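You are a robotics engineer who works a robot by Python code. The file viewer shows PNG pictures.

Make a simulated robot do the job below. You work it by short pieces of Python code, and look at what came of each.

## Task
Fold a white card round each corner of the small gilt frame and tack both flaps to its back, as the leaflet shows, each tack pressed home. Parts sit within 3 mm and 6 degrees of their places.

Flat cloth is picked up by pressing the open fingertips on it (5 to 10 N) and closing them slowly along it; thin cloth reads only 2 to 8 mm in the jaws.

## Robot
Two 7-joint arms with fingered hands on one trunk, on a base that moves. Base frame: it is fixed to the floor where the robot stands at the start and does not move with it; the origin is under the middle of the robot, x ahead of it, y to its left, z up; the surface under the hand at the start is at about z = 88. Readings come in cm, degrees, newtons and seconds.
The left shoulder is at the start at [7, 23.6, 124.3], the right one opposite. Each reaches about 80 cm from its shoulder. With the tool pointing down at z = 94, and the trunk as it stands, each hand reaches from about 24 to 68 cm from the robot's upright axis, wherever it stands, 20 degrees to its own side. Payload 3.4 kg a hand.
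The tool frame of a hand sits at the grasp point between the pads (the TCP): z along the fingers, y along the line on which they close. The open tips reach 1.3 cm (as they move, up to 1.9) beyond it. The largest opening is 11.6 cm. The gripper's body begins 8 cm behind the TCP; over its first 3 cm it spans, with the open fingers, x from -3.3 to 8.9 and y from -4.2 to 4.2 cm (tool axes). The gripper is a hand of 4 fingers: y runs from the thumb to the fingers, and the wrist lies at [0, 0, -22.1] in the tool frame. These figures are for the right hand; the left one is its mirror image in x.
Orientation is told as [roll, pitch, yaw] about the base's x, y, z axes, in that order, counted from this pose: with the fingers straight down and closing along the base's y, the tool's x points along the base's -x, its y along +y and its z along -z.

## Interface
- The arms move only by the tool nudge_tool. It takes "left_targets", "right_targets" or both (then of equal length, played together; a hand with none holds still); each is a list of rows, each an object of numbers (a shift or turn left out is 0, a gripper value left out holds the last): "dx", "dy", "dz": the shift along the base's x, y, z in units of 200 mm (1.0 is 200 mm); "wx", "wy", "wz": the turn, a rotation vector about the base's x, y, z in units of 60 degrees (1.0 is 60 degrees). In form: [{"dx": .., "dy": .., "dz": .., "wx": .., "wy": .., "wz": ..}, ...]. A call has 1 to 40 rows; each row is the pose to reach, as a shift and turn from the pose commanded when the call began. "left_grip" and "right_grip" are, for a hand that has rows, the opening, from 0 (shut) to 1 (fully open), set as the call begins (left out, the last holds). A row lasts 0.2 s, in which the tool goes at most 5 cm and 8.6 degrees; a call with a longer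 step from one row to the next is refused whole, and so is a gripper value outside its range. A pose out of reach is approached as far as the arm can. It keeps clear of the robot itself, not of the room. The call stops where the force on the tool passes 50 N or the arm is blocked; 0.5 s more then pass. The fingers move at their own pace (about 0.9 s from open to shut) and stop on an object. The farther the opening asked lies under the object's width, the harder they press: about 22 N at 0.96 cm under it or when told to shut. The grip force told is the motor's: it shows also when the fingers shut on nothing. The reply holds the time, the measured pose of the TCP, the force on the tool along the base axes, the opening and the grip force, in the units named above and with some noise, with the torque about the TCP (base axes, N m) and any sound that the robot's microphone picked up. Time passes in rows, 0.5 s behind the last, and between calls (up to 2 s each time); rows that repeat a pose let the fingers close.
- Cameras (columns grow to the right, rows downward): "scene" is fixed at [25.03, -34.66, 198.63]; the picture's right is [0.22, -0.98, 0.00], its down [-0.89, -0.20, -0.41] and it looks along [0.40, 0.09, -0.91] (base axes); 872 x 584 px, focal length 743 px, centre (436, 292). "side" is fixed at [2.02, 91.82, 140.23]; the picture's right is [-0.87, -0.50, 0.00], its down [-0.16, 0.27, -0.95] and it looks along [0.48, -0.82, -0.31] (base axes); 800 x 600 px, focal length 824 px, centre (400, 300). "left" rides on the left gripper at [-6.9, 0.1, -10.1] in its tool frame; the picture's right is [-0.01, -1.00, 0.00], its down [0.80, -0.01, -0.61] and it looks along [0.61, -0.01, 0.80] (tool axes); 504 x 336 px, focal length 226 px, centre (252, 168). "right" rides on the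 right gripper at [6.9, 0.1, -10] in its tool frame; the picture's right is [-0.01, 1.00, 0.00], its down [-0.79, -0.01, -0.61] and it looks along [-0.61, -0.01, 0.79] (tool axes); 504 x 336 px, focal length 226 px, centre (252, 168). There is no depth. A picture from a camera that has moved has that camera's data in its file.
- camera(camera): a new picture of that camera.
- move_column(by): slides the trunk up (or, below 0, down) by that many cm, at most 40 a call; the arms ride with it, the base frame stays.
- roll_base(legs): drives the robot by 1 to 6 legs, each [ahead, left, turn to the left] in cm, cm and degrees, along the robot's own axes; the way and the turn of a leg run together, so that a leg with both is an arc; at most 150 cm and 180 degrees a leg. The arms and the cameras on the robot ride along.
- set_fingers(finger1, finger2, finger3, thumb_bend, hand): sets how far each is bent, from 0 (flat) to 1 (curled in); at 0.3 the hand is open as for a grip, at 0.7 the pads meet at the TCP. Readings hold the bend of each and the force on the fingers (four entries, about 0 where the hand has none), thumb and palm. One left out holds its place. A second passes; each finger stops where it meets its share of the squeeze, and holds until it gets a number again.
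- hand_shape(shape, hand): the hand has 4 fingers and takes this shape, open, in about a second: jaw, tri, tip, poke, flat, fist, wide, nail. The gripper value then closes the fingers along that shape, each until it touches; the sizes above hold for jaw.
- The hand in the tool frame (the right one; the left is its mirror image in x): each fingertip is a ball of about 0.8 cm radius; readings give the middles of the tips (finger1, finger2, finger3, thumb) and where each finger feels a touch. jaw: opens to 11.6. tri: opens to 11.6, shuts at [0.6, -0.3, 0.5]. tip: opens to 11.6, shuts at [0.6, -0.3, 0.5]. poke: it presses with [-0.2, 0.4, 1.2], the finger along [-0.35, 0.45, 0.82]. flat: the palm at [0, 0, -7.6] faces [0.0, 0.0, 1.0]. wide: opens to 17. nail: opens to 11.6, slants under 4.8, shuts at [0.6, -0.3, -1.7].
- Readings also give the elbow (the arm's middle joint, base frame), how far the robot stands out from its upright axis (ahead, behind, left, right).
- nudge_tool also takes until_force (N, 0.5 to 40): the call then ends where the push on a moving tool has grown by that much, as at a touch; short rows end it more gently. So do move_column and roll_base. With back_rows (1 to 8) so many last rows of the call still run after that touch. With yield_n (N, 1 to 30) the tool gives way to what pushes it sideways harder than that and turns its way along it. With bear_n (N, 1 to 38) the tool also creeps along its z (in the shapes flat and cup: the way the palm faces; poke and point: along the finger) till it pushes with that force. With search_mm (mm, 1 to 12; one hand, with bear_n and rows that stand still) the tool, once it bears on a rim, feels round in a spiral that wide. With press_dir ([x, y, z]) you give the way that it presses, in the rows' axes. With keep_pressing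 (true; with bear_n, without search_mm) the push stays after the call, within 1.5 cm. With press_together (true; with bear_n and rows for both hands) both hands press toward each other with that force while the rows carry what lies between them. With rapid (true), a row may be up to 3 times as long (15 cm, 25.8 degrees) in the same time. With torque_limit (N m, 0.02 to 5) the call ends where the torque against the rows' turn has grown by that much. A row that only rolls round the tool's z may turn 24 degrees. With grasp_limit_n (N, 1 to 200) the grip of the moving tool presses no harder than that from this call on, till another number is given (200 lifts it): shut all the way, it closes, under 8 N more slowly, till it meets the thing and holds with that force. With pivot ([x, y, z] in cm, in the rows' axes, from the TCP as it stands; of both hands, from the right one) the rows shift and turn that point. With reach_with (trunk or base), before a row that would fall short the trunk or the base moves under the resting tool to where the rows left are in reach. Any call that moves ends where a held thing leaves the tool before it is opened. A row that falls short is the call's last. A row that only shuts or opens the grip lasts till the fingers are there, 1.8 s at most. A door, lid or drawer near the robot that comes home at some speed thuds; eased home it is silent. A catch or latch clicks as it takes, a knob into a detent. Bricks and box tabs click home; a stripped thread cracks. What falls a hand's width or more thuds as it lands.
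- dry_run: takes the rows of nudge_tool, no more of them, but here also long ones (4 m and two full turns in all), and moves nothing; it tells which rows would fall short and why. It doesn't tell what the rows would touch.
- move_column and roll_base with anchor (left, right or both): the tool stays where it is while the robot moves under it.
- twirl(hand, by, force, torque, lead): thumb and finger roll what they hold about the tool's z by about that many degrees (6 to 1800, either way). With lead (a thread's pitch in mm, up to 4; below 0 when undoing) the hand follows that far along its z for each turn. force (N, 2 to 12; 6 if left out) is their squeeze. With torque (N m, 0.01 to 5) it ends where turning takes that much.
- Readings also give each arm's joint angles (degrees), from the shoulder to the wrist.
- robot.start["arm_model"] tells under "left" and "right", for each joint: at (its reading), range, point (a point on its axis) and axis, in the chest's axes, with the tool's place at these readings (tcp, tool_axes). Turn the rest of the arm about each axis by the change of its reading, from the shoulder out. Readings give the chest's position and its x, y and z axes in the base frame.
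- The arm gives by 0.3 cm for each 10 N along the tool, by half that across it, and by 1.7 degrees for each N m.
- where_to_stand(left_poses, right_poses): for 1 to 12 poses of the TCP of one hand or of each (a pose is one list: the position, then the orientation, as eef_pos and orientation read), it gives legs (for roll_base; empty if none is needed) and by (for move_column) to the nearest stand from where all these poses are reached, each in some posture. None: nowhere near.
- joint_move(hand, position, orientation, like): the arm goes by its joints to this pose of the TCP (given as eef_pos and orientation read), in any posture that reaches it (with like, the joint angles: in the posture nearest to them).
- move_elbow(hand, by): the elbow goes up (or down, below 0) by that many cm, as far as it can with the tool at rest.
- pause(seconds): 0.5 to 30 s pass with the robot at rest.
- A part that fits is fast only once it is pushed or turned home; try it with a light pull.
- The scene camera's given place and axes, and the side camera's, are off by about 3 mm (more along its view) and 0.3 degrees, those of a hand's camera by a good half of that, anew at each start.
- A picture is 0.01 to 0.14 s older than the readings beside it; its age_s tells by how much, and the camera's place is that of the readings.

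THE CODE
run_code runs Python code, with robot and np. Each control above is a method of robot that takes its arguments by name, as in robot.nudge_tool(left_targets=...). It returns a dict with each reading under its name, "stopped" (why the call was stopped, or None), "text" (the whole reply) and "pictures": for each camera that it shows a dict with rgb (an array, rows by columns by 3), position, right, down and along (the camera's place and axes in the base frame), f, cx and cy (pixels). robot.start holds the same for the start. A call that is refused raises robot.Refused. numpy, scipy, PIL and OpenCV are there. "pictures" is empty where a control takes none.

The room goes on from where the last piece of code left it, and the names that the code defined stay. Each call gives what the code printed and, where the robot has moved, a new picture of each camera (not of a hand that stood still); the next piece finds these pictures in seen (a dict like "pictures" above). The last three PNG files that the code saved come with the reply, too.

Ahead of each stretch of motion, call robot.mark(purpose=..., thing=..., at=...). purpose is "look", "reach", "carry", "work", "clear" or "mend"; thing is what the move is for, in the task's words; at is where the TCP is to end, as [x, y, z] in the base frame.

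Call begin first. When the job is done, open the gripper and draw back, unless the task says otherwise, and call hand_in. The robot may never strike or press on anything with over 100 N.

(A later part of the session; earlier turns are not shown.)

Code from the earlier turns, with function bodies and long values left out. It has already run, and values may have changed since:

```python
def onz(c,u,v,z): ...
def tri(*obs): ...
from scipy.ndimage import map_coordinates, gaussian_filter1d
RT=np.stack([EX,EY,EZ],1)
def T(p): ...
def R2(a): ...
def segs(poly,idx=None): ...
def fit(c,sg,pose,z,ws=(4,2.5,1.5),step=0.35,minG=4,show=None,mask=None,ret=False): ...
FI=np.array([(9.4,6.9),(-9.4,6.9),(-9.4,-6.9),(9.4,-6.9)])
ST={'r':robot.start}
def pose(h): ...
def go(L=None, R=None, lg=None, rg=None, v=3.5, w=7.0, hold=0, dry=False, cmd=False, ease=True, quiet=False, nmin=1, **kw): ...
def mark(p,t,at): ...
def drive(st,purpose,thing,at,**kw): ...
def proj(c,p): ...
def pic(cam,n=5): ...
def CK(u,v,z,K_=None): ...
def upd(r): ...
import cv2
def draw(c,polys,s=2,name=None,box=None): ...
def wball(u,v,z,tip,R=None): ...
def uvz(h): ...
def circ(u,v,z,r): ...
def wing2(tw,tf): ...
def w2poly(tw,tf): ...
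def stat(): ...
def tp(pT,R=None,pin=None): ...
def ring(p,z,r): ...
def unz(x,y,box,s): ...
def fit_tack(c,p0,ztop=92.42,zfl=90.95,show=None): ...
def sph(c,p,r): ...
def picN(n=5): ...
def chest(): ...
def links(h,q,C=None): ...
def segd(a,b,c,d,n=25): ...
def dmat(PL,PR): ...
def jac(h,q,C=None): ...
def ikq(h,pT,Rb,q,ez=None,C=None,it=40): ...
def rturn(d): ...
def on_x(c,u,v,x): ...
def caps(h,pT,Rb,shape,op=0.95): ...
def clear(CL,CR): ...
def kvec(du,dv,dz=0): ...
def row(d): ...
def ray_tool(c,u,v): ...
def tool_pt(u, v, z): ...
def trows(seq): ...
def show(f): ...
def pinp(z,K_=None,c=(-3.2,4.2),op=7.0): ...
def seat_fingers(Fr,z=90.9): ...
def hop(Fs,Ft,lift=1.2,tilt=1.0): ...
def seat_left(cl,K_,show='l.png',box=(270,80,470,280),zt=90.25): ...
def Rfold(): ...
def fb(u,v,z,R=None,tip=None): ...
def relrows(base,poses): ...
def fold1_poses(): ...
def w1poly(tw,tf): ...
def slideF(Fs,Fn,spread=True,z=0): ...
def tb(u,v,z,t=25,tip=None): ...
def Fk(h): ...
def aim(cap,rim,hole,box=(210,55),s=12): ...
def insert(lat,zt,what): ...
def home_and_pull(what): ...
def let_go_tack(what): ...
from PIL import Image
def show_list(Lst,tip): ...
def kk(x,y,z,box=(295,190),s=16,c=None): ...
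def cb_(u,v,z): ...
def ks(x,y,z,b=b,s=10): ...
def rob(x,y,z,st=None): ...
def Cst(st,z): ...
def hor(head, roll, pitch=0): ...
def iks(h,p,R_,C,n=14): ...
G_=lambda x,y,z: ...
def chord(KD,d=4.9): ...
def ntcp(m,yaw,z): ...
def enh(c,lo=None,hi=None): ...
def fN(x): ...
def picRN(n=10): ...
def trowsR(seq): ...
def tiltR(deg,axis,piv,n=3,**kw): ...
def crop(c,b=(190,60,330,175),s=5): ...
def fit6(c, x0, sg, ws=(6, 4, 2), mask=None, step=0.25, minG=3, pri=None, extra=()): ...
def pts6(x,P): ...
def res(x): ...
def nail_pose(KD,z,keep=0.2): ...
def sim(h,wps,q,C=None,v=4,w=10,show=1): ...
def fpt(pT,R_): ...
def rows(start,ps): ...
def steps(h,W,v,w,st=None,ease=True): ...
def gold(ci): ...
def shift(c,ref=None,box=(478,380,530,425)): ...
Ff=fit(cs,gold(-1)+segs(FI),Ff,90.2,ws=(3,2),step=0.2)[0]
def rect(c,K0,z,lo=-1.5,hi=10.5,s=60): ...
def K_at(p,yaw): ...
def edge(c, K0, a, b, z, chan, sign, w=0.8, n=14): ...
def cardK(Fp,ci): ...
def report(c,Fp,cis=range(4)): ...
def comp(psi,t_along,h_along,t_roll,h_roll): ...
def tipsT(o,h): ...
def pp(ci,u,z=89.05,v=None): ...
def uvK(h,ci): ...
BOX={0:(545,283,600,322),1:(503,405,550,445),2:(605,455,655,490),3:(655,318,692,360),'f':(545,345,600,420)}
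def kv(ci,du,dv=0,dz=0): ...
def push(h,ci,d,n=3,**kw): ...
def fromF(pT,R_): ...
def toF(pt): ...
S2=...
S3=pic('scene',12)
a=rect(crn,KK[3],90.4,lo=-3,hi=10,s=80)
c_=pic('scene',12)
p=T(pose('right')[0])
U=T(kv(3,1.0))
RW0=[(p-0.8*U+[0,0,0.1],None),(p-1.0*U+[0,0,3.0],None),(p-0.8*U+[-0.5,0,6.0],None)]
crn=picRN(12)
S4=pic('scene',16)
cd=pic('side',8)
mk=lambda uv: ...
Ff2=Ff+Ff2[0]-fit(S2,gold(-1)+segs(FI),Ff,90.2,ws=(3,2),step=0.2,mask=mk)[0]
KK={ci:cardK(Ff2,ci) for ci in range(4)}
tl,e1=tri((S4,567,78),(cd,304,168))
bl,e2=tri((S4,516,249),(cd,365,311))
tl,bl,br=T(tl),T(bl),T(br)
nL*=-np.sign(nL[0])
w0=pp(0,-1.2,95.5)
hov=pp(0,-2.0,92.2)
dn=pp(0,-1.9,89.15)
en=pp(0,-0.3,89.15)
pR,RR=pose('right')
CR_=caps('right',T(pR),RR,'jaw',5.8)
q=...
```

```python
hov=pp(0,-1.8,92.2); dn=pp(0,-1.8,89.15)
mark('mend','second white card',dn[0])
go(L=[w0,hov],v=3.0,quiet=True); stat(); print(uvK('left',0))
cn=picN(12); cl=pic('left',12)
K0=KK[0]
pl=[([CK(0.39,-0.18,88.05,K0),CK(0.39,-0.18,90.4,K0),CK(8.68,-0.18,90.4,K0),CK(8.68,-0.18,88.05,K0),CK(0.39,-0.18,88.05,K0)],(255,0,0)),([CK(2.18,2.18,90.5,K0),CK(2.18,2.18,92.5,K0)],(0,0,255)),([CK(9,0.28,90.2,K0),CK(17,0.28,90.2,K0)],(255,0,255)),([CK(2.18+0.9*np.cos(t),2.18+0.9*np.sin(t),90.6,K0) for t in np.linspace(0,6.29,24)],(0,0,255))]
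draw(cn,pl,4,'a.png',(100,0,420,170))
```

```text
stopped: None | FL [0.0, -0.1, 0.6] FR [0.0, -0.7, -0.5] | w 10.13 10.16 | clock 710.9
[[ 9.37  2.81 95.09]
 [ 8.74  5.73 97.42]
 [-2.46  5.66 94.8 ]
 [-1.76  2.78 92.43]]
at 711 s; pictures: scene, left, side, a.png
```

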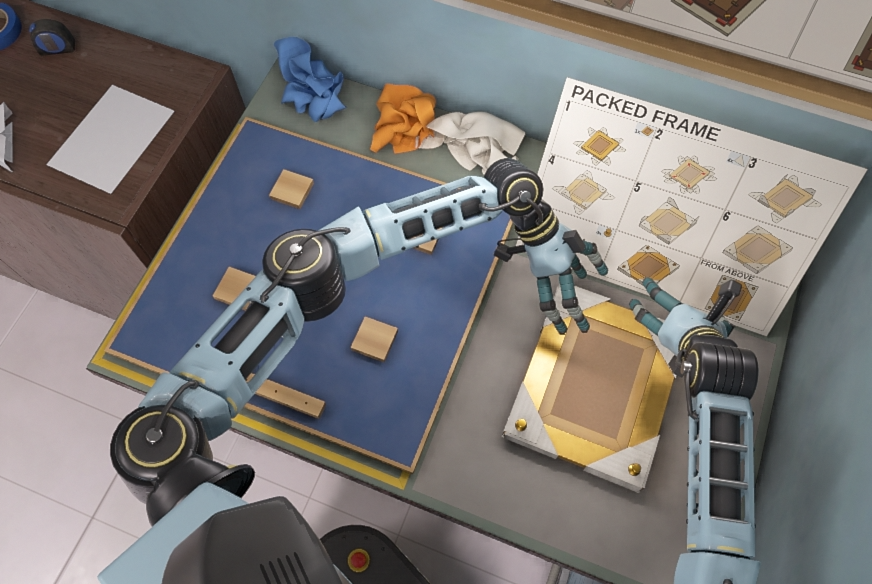

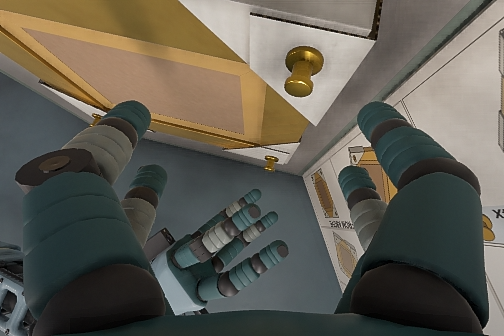

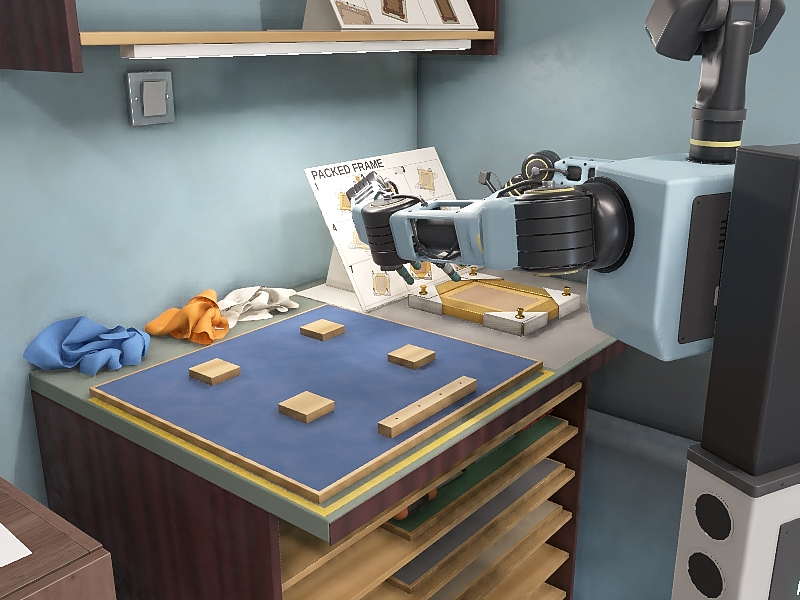

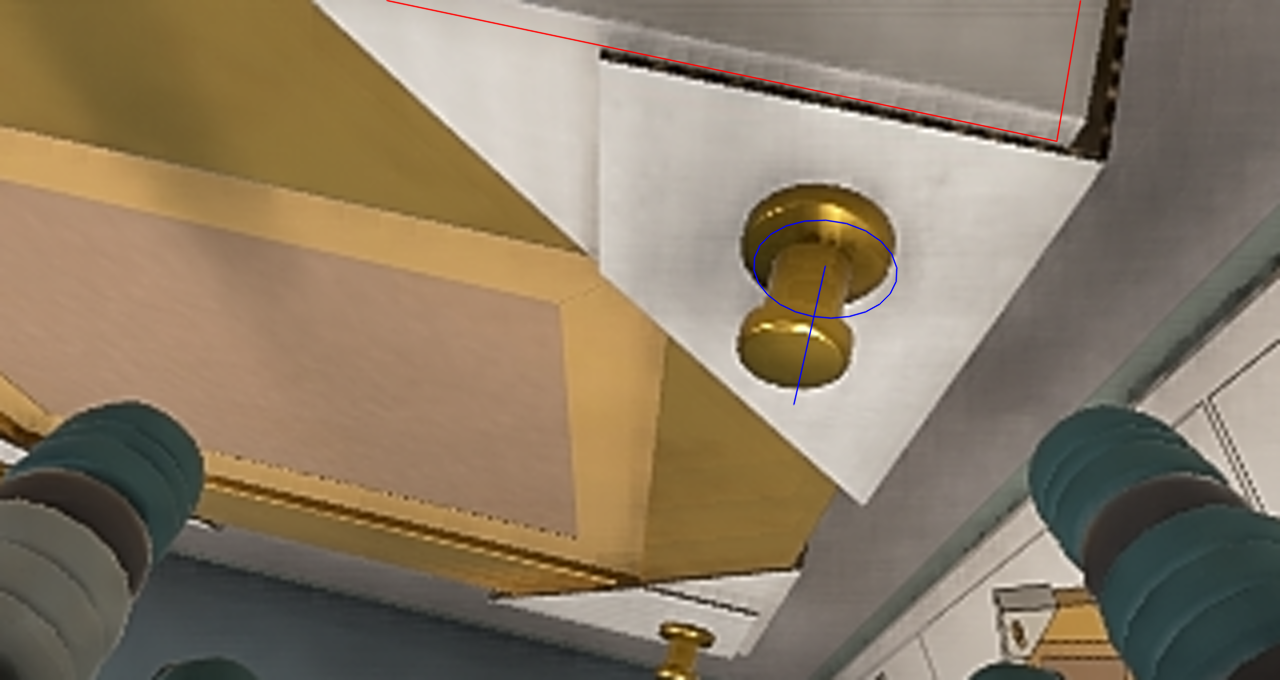

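```python
dn=pp(0,-1.7,89.1)
go(L=[dn],v=0.8,until_force=3,quiet=True); stat(); print(uvK('left',0),ST['r'].get('left_touch'))
def rectV(c,K0,v,u0=-2,u1=11,z0=87.5,z1=93,s=90):
    U,Z=np.meshgrid(np.arange(u0,u1,1/s),np.arange(z1,z0,-1/s)); xy=(R2(K0[2])@np.c_[U.ravel(),np.full(U.size,v)].T).T+K0[:2]
    q=proj(c,np.c_[xy,Z.ravel()]@RT.T)
    im=np.stack([map_coordinates(c['rgb'][...,k].astype(float),[q[:,1]-.5,q[:,0]-.5],order=3,mode='constant') for k in range(3)],-1).reshape(*U.shape,3)
    im=np.ascontiguousarray(np.clip(im*1.25,0,255).astype(np.uint8))
    for u in (0.39,2.18,8.68): cv2.line(im,(int((u-u0)*s),0),(int((u-u0)*s),im.shape[0]),(255,0,0),1)
    for z in (88,90.4): cv2.line(im,(0,int((z1-z)*s)),(im.shape[1],int((z1-z)*s)),(0,0,255),1)
    return im
cn=picN(12); Image.fromarray(np.vstack([rectV(cn,K0,2.18),rectV(cn,K0,0.05)])).save('a.png'); S5=pic('scene',12)
```

```text
stopped: None | FL [-0.5, 0.2, -0.3] FR [0.4, 0.0, 0.4] | w 10.13 10.16 | clock 712.8
[[ 9.58  2.58 91.88]
 [ 8.93  5.51 94.22]
 [-2.24  5.47 91.46]
 [-1.52  2.6  89.09]] None
at 713 s; pictures: scene, left, side, a.png
```

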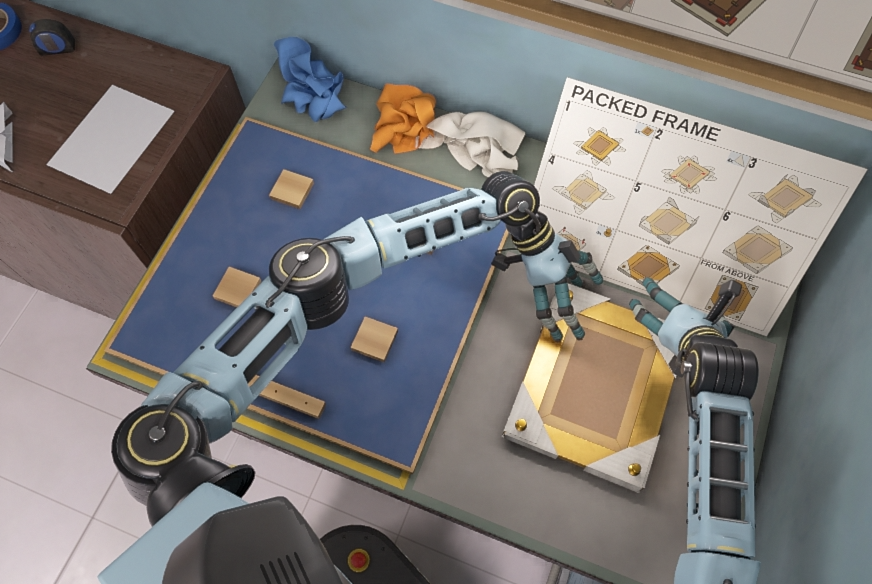

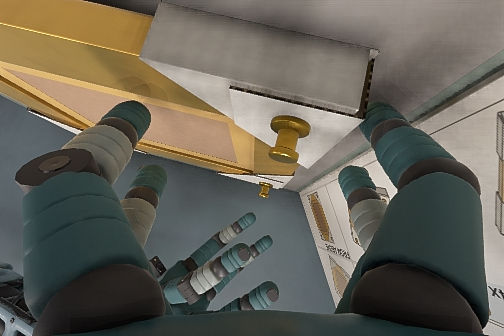

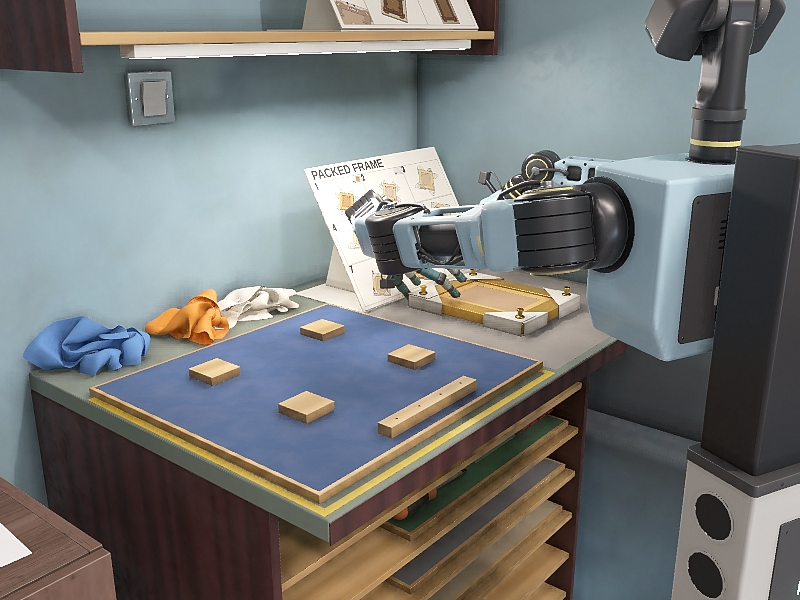

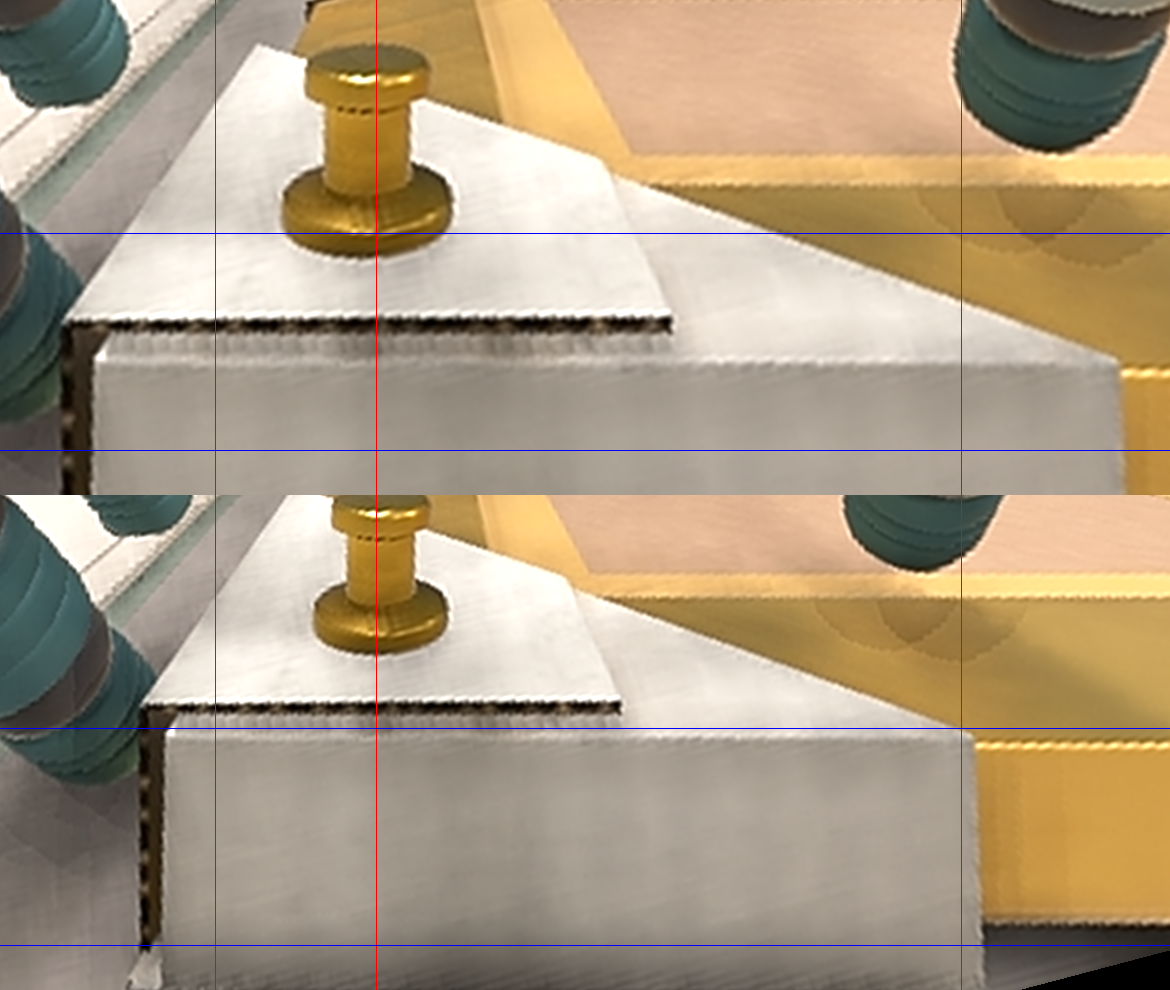

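```python
push('left',0,0.85,3,until_force=4); print(ST['r'].get('left_touch'),ST['r']['left_finger forces'])
cn=picN(12); Image.fromarray(np.vstack([rectV(cn,K0,2.18-0.6),rectV(cn,K0,0.05-0.6)])).save('a.png')
c_=pic('scene',12); print({k:shift(c_,S5,BOX[k]) for k in (1,2)})
```

```text
stopped: None | FL [-0.1, -0.6, 0.4] FR [0.4, -1.2, -0.2] | w 9.89 10.16 | clock 713.9
[[10.4   2.43 91.73]
 [ 9.75  5.36 94.06]
 [-1.42  5.33 91.32]
 [-0.88  2.35 88.97]]
[None, None, None, [-1.97, -5.14, 0.6]] [0.1, 0.1, 0.0, 0.0, 0.2, 0.1]
{1: array([0.02, 0.01], dtype=float32), 2: array([ 0., -0.], dtype=float32)}
at 714 s; pictures: scene, left, side, a.png
```

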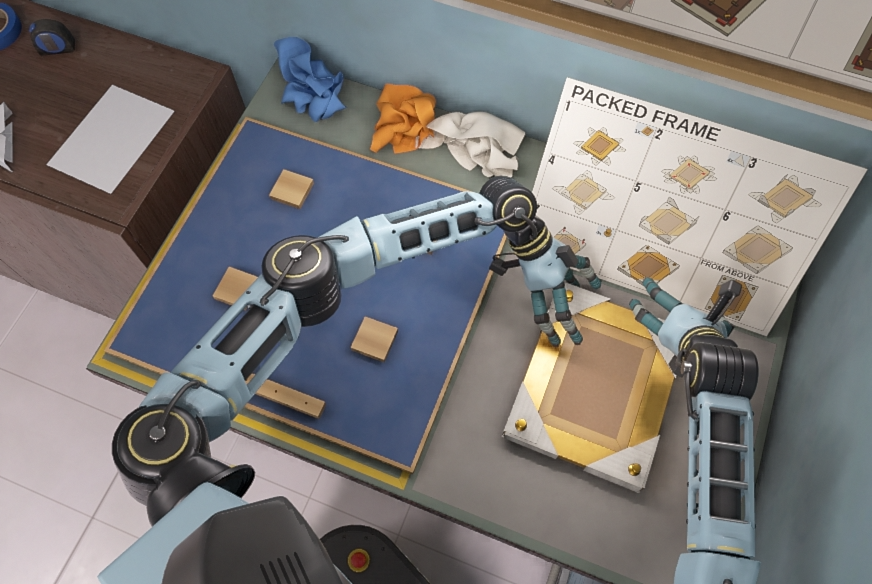

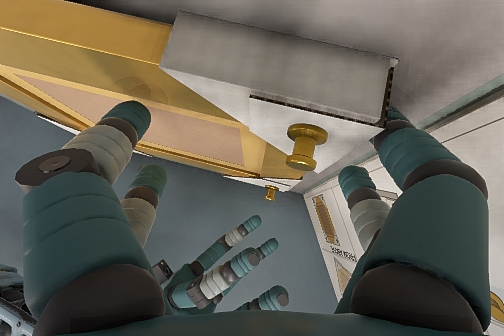

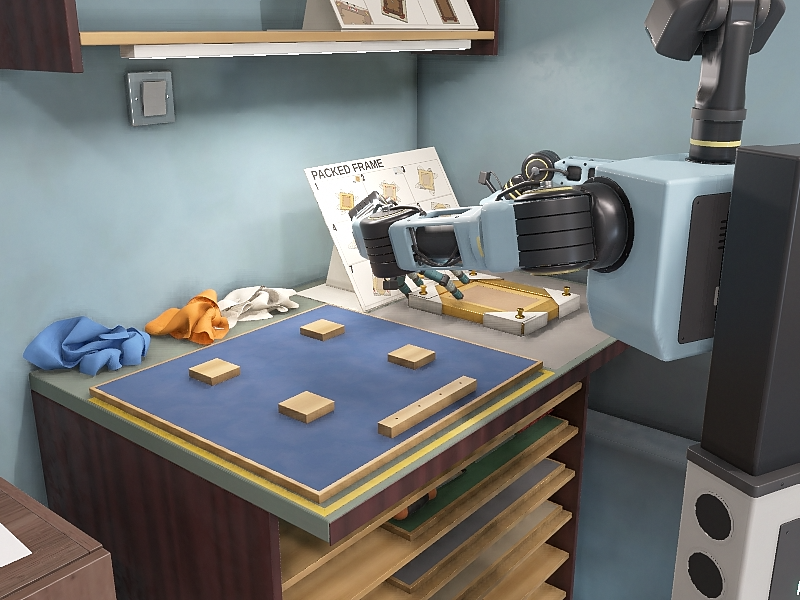

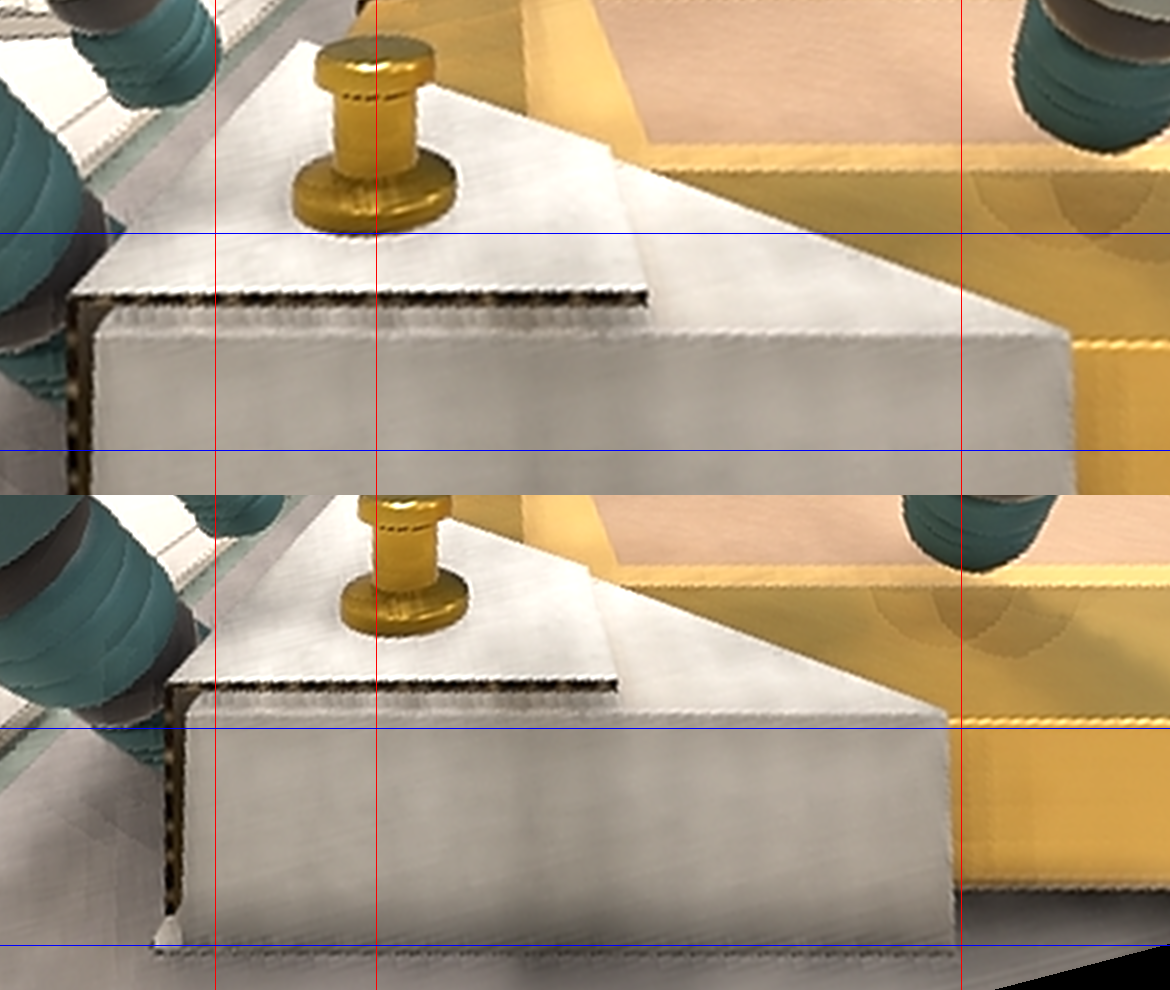

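```python
push('left',0,0.38,2,until_force=4); print(ST['r'].get('left_touch'),ST['r']['left_finger forces'])
cn=picN(12); Image.fromarray(np.vstack([rectV(cn,K0,2.18-0.6),rectV(cn,K0,0.05-0.6)])).save('a.png')
c_=pic('scene',12); print({k:shift(c_,S5,BOX[k]) for k in (1,2)})
```

```text
stopped: None | FL [1.1, 0.1, -0.7] FR [0.8, -1.0, 0.5] | w 9.95 10.16 | clock 714.8
[[10.79  2.58 91.7 ]
 [10.13  5.5  94.03]
 [-1.03  5.43 91.29]
 [-0.49  2.61 88.97]]
[None, None, None, [-1.89, -5.23, 0.57]] [0.1, 0.0, 0.0, 0.1, 1.2, 0.0]
{1: array([0.01, 0.3 ], dtype=float32), 2: array([0.03, 0.14], dtype=float32)}
at 715 s; pictures: scene, left, side, a.png
```

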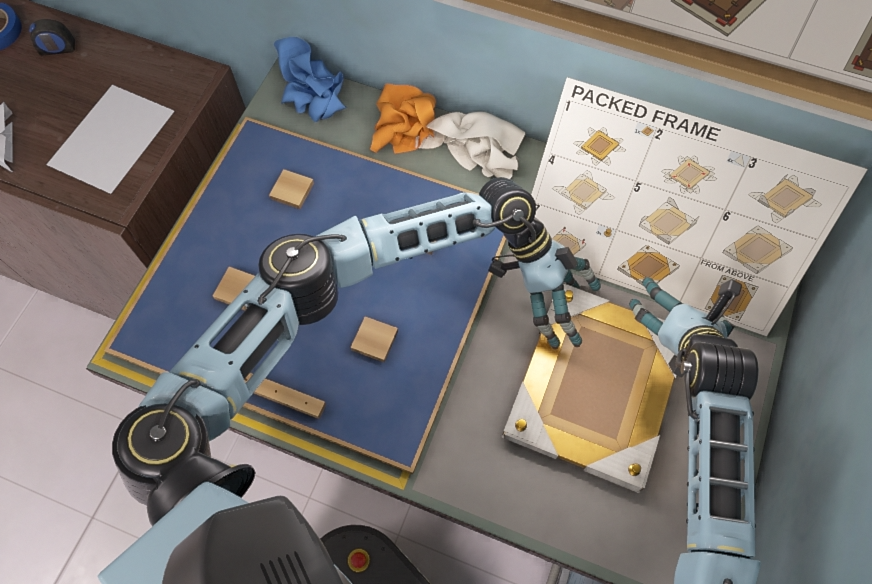

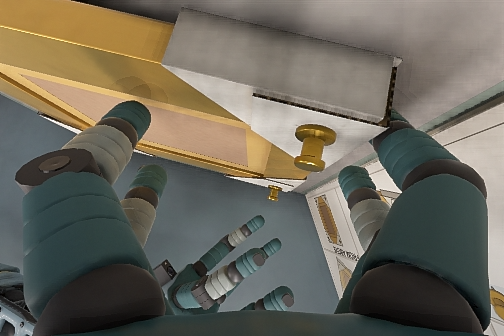

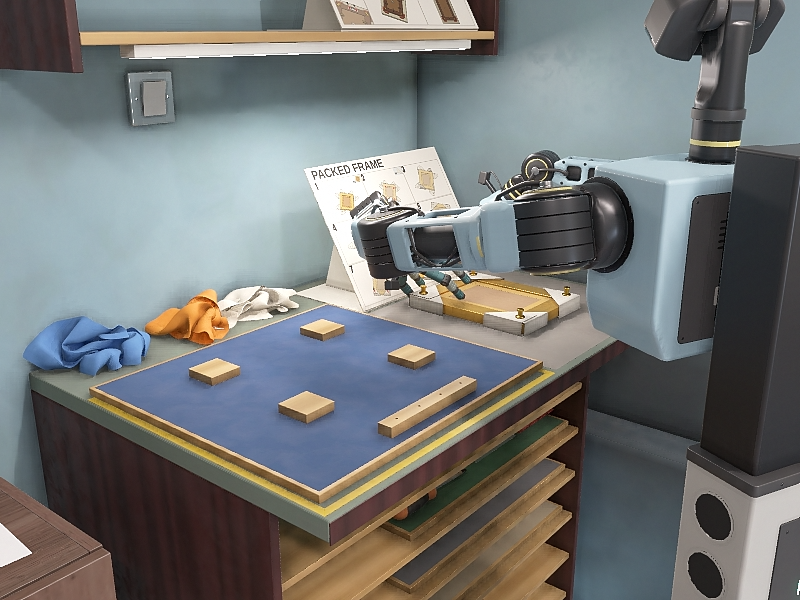

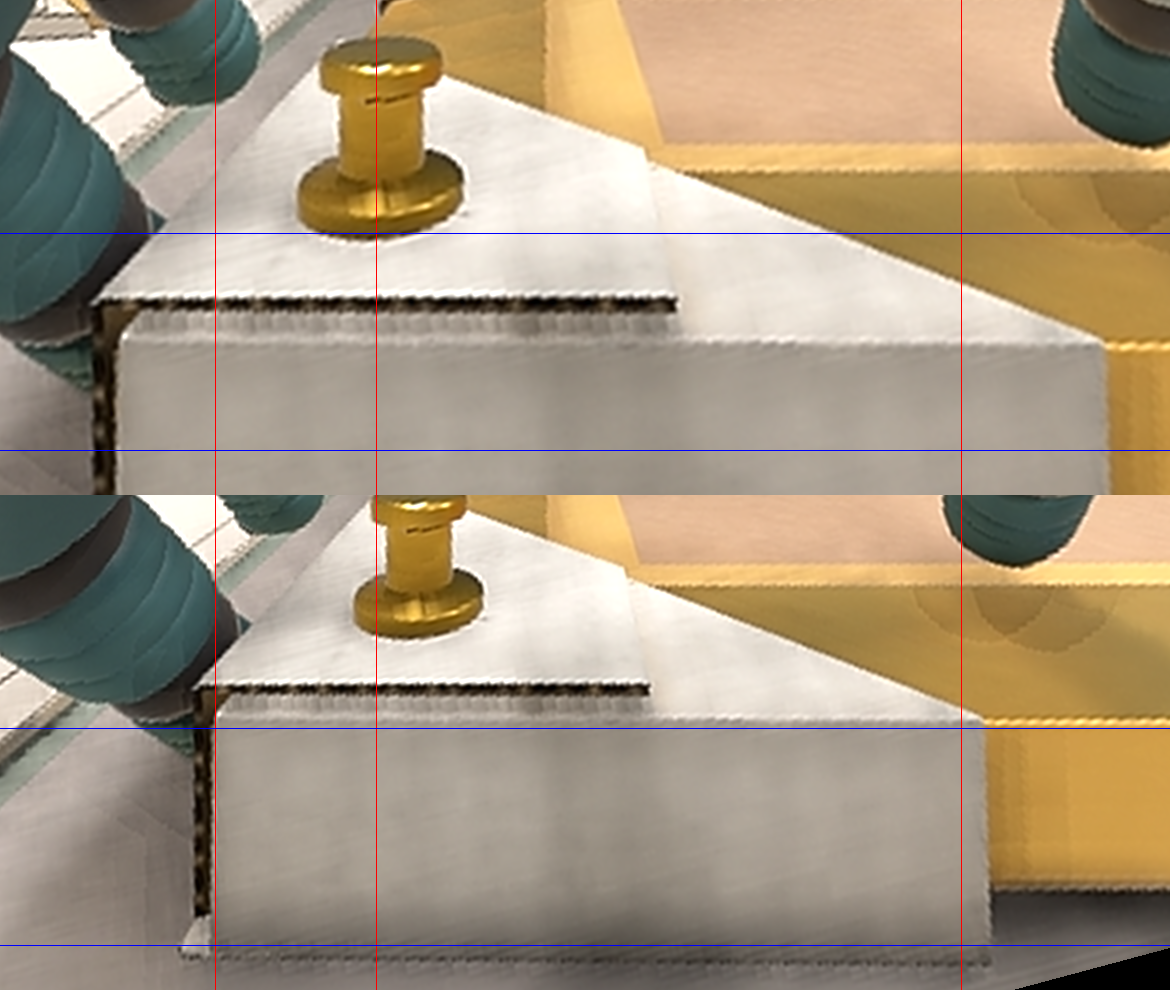

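```python
p=T(pose('left')[0]); U=T(kv(0,1.0))
LW=[(p-0.7*U+[0,0,0.1],None),(p-0.8*U+[0,0,3.0],None),(p+0.0*U+[0,0,5.5],None),(p+4*U+[0,2,7],None)]
t_=go(L=LW,dry=True).split('\n')[0]; print(t_)
if t_.startswith('every'):
    mark('clear','second white card',LW[-1][0])
    go(L=LW,v=1.6,quiet=True); stat()
    if ST['r']['stopped'] is None:
        mark('clear','gilt frame',LW[-1][0]+[0,0,7])
        r=robot.move_column(by=124-ST['r']['chest position'][2]); upd(r); stat()
        if r['stopped'] is None:
            r=drive((2.0,1.0,-6.0),'clear','gilt frame',[61.5,3,106]); stat()
S6=pic('scene',30)
f_=fit(S6,gold(-1)+segs(FI),Ff2,90.2,ws=(3,2),step=0.2); print(f_); Ff3=f_[0]
ims=[rect(S6,cardK(Ff3,ci),90.4) for ci in range(4)]
Image.fromarray(np.hstack(ims[:2])).save('a.png'); Image.fromarray(np.hstack(ims[2:])).save('b.png'); draw(S6,[],5,'s.png',(480,265,710,515))
report(S6,Ff3)
```

```text
every row is in reach
stopped: None | FL [0.2, 0.4, 0.1] FR [-0.1, 0.3, -0.8] | w 10.1 10.16 | clock 717.0
stopped: None | FL [0.1, -0.8, 0.3] FR [-0.3, -1.2, -0.2] | w 10.1 10.16 | clock 718.2
t 720.4 stopped None base [2.18, 1.21, -14.7] chest z 123.99 []
left T [ 60.83   3.02 105.81] rpy [ 18.1  38.7 119.4] F [-0.2 -0.1  0.5] w 10.1 gf 0.1 ff [0.0, 0.0, 0.0, 0.0, 0.0, 0.0] elbow [ 35.7  36.  120.7] q [80.5, 37.9, -77.8, 75.2, -66.9, 65.8, 59.1]
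right T [ 72.31 -10.04 104.95] rpy [ -17.5   38.8 -173.7] F [-0.2 -0.5  0.7] w 10.16 gf 0.1 ff [0.0, 0.1, 0.1, 0.0, 0.0, 0.2] elbow [ 32.2 -31.7 121. ] q [82.9, 18.1, -81.1, 56.4, -98.2, 49.8, -71.1]
stand [1.97 1.53] -5.949999999999999
stopped: None | FL [-0.2, -0.1, 0.5] FR [-0.3, -0.5, 0.7] | w 10.1 10.16 | clock 720.4
(array([ 70.35, -41.2 ,  -0.54]), 395, 412, 0.38)
0 hyp1 u+v -0.31 (-0.9°) hyp2 u+v -0.16 (-1.2°) | outer1 v +0.07 (-1.0°) outer2 u -0.00 (-0.7°) | frame v -0.27 u -0.17 inner v -0.08 u -0.07
1 hyp1 u+v -0.11 (+0.9°) hyp2 u+v -0.16 (+0.3°) | outer1 v +0.13 (-0.3°) outer2 u +0.08 (-0.5°) | frame v -0.30 u -0.28 inner v -0.04 u -0.08
2 hyp1 u+v -0.17 (-0.9°) hyp2 u+v +0.10 (-0.5°) | outer1 v -0.00 (-0.0°) outer2 u -0.60 (-0.2°) | frame v -0.22 u -0.30 inner v -0.06 u -0.05
3 hyp1 u+v -0.24 (+0.8°) hyp2 u+v -0.02 (+0.1°) | outer1 v -0.02 (-0.1°) outer2 u +0.11 (+0.2°) | frame v -0.17 u -0.22 inner v -0.07 u -0.07
at 720 s; pictures: scene, right, left, side, a.png, b.png, s.png
```

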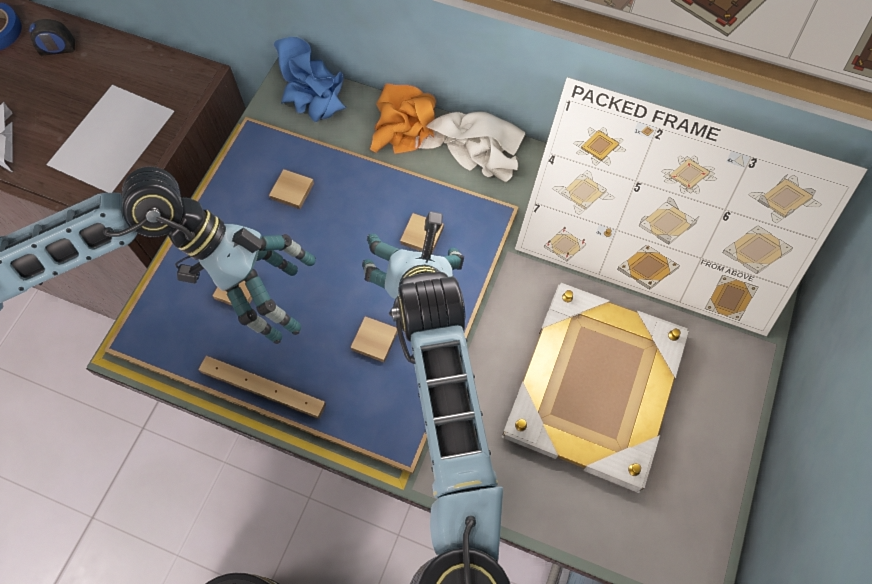

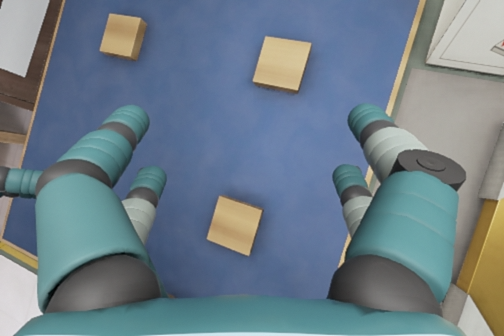

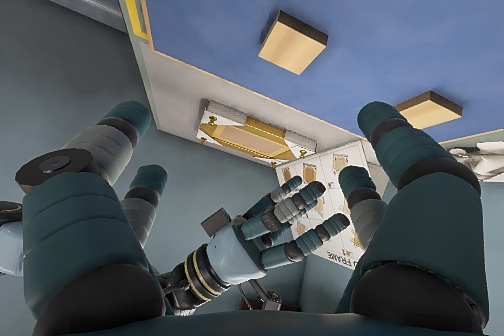

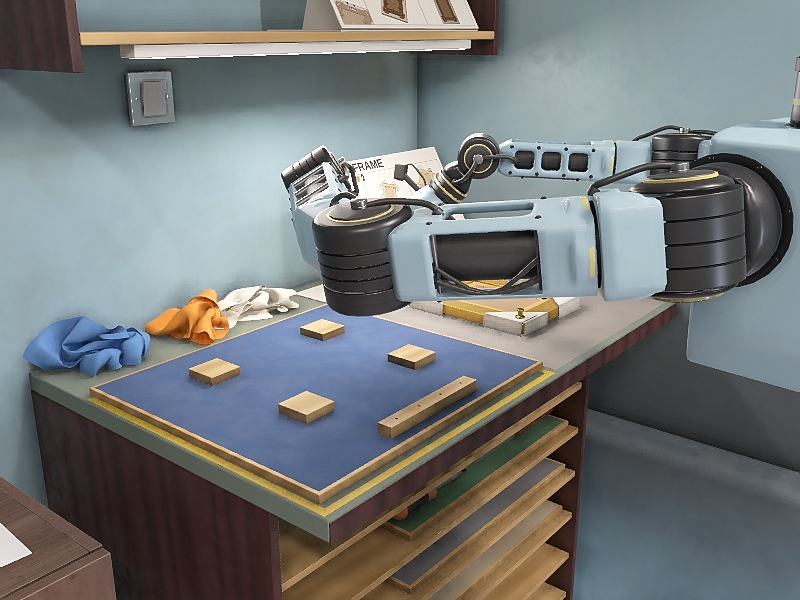

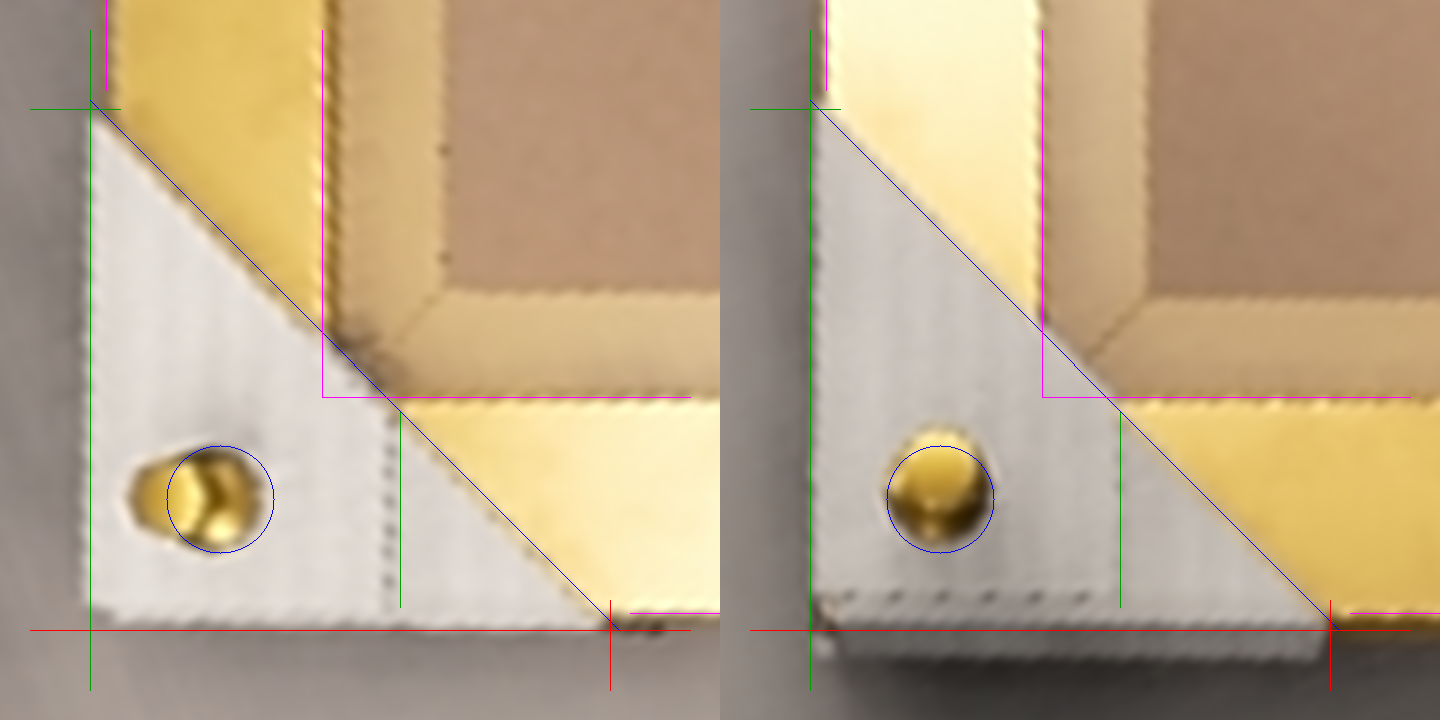

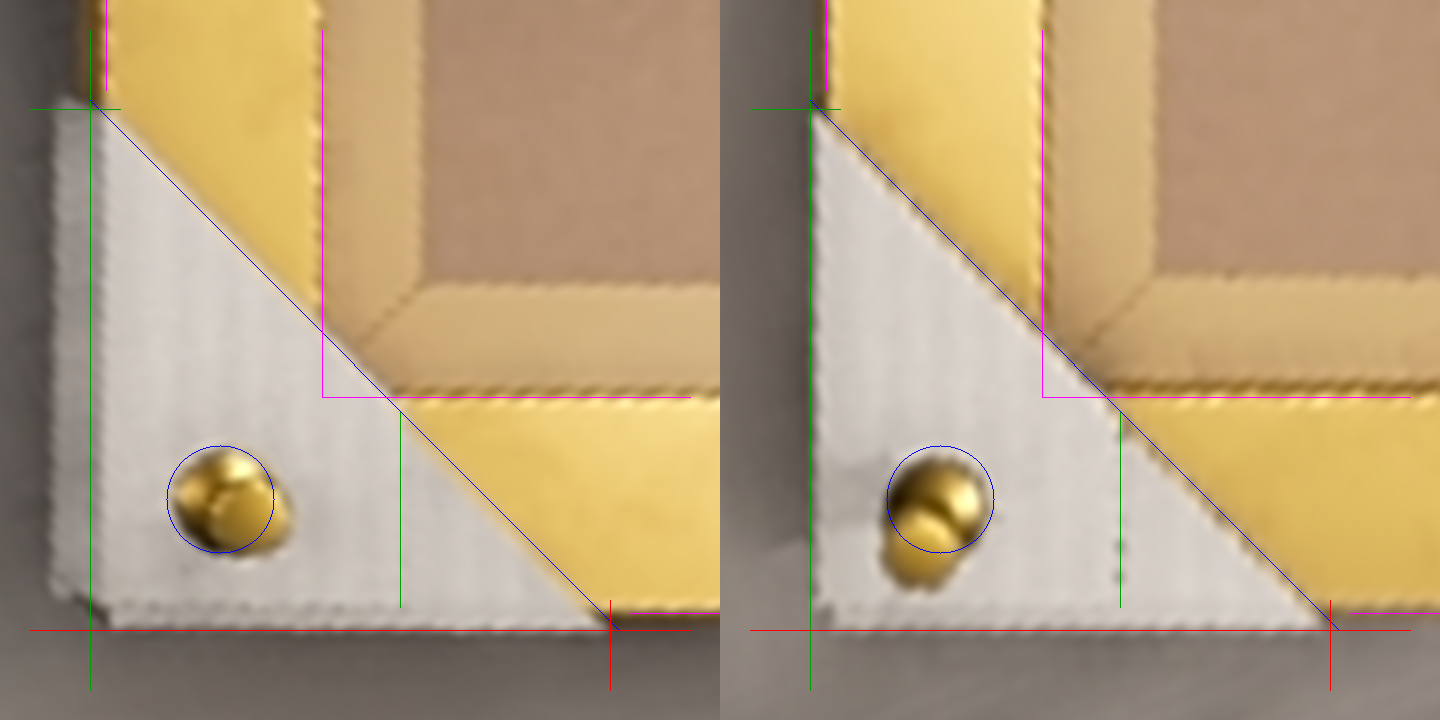

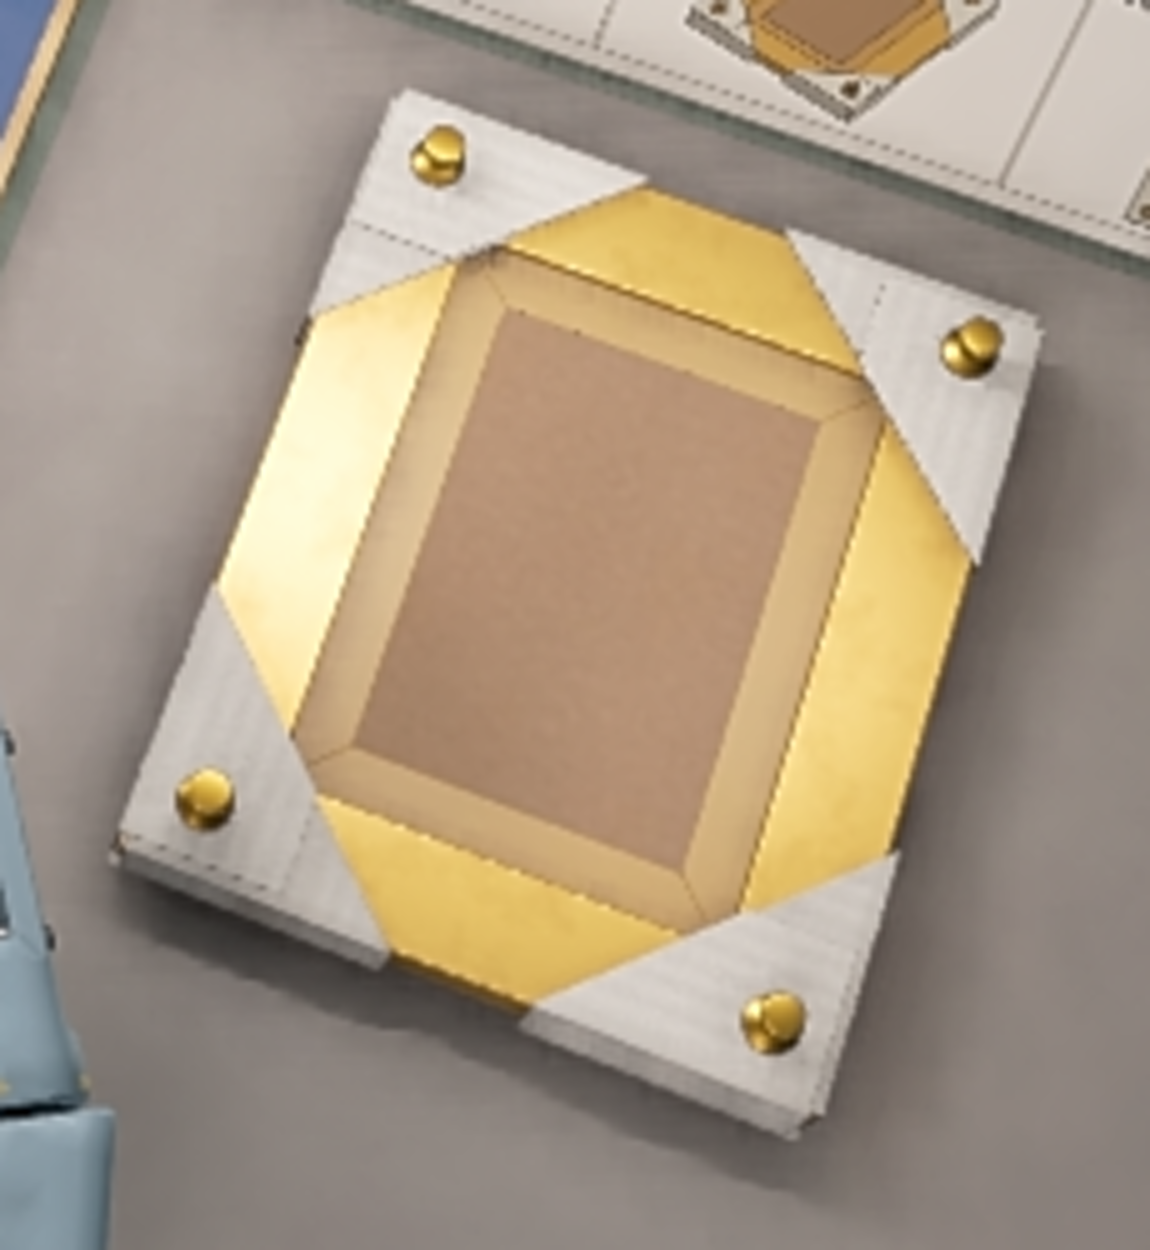

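Request:
hand_in()

```text
Handed in.
```

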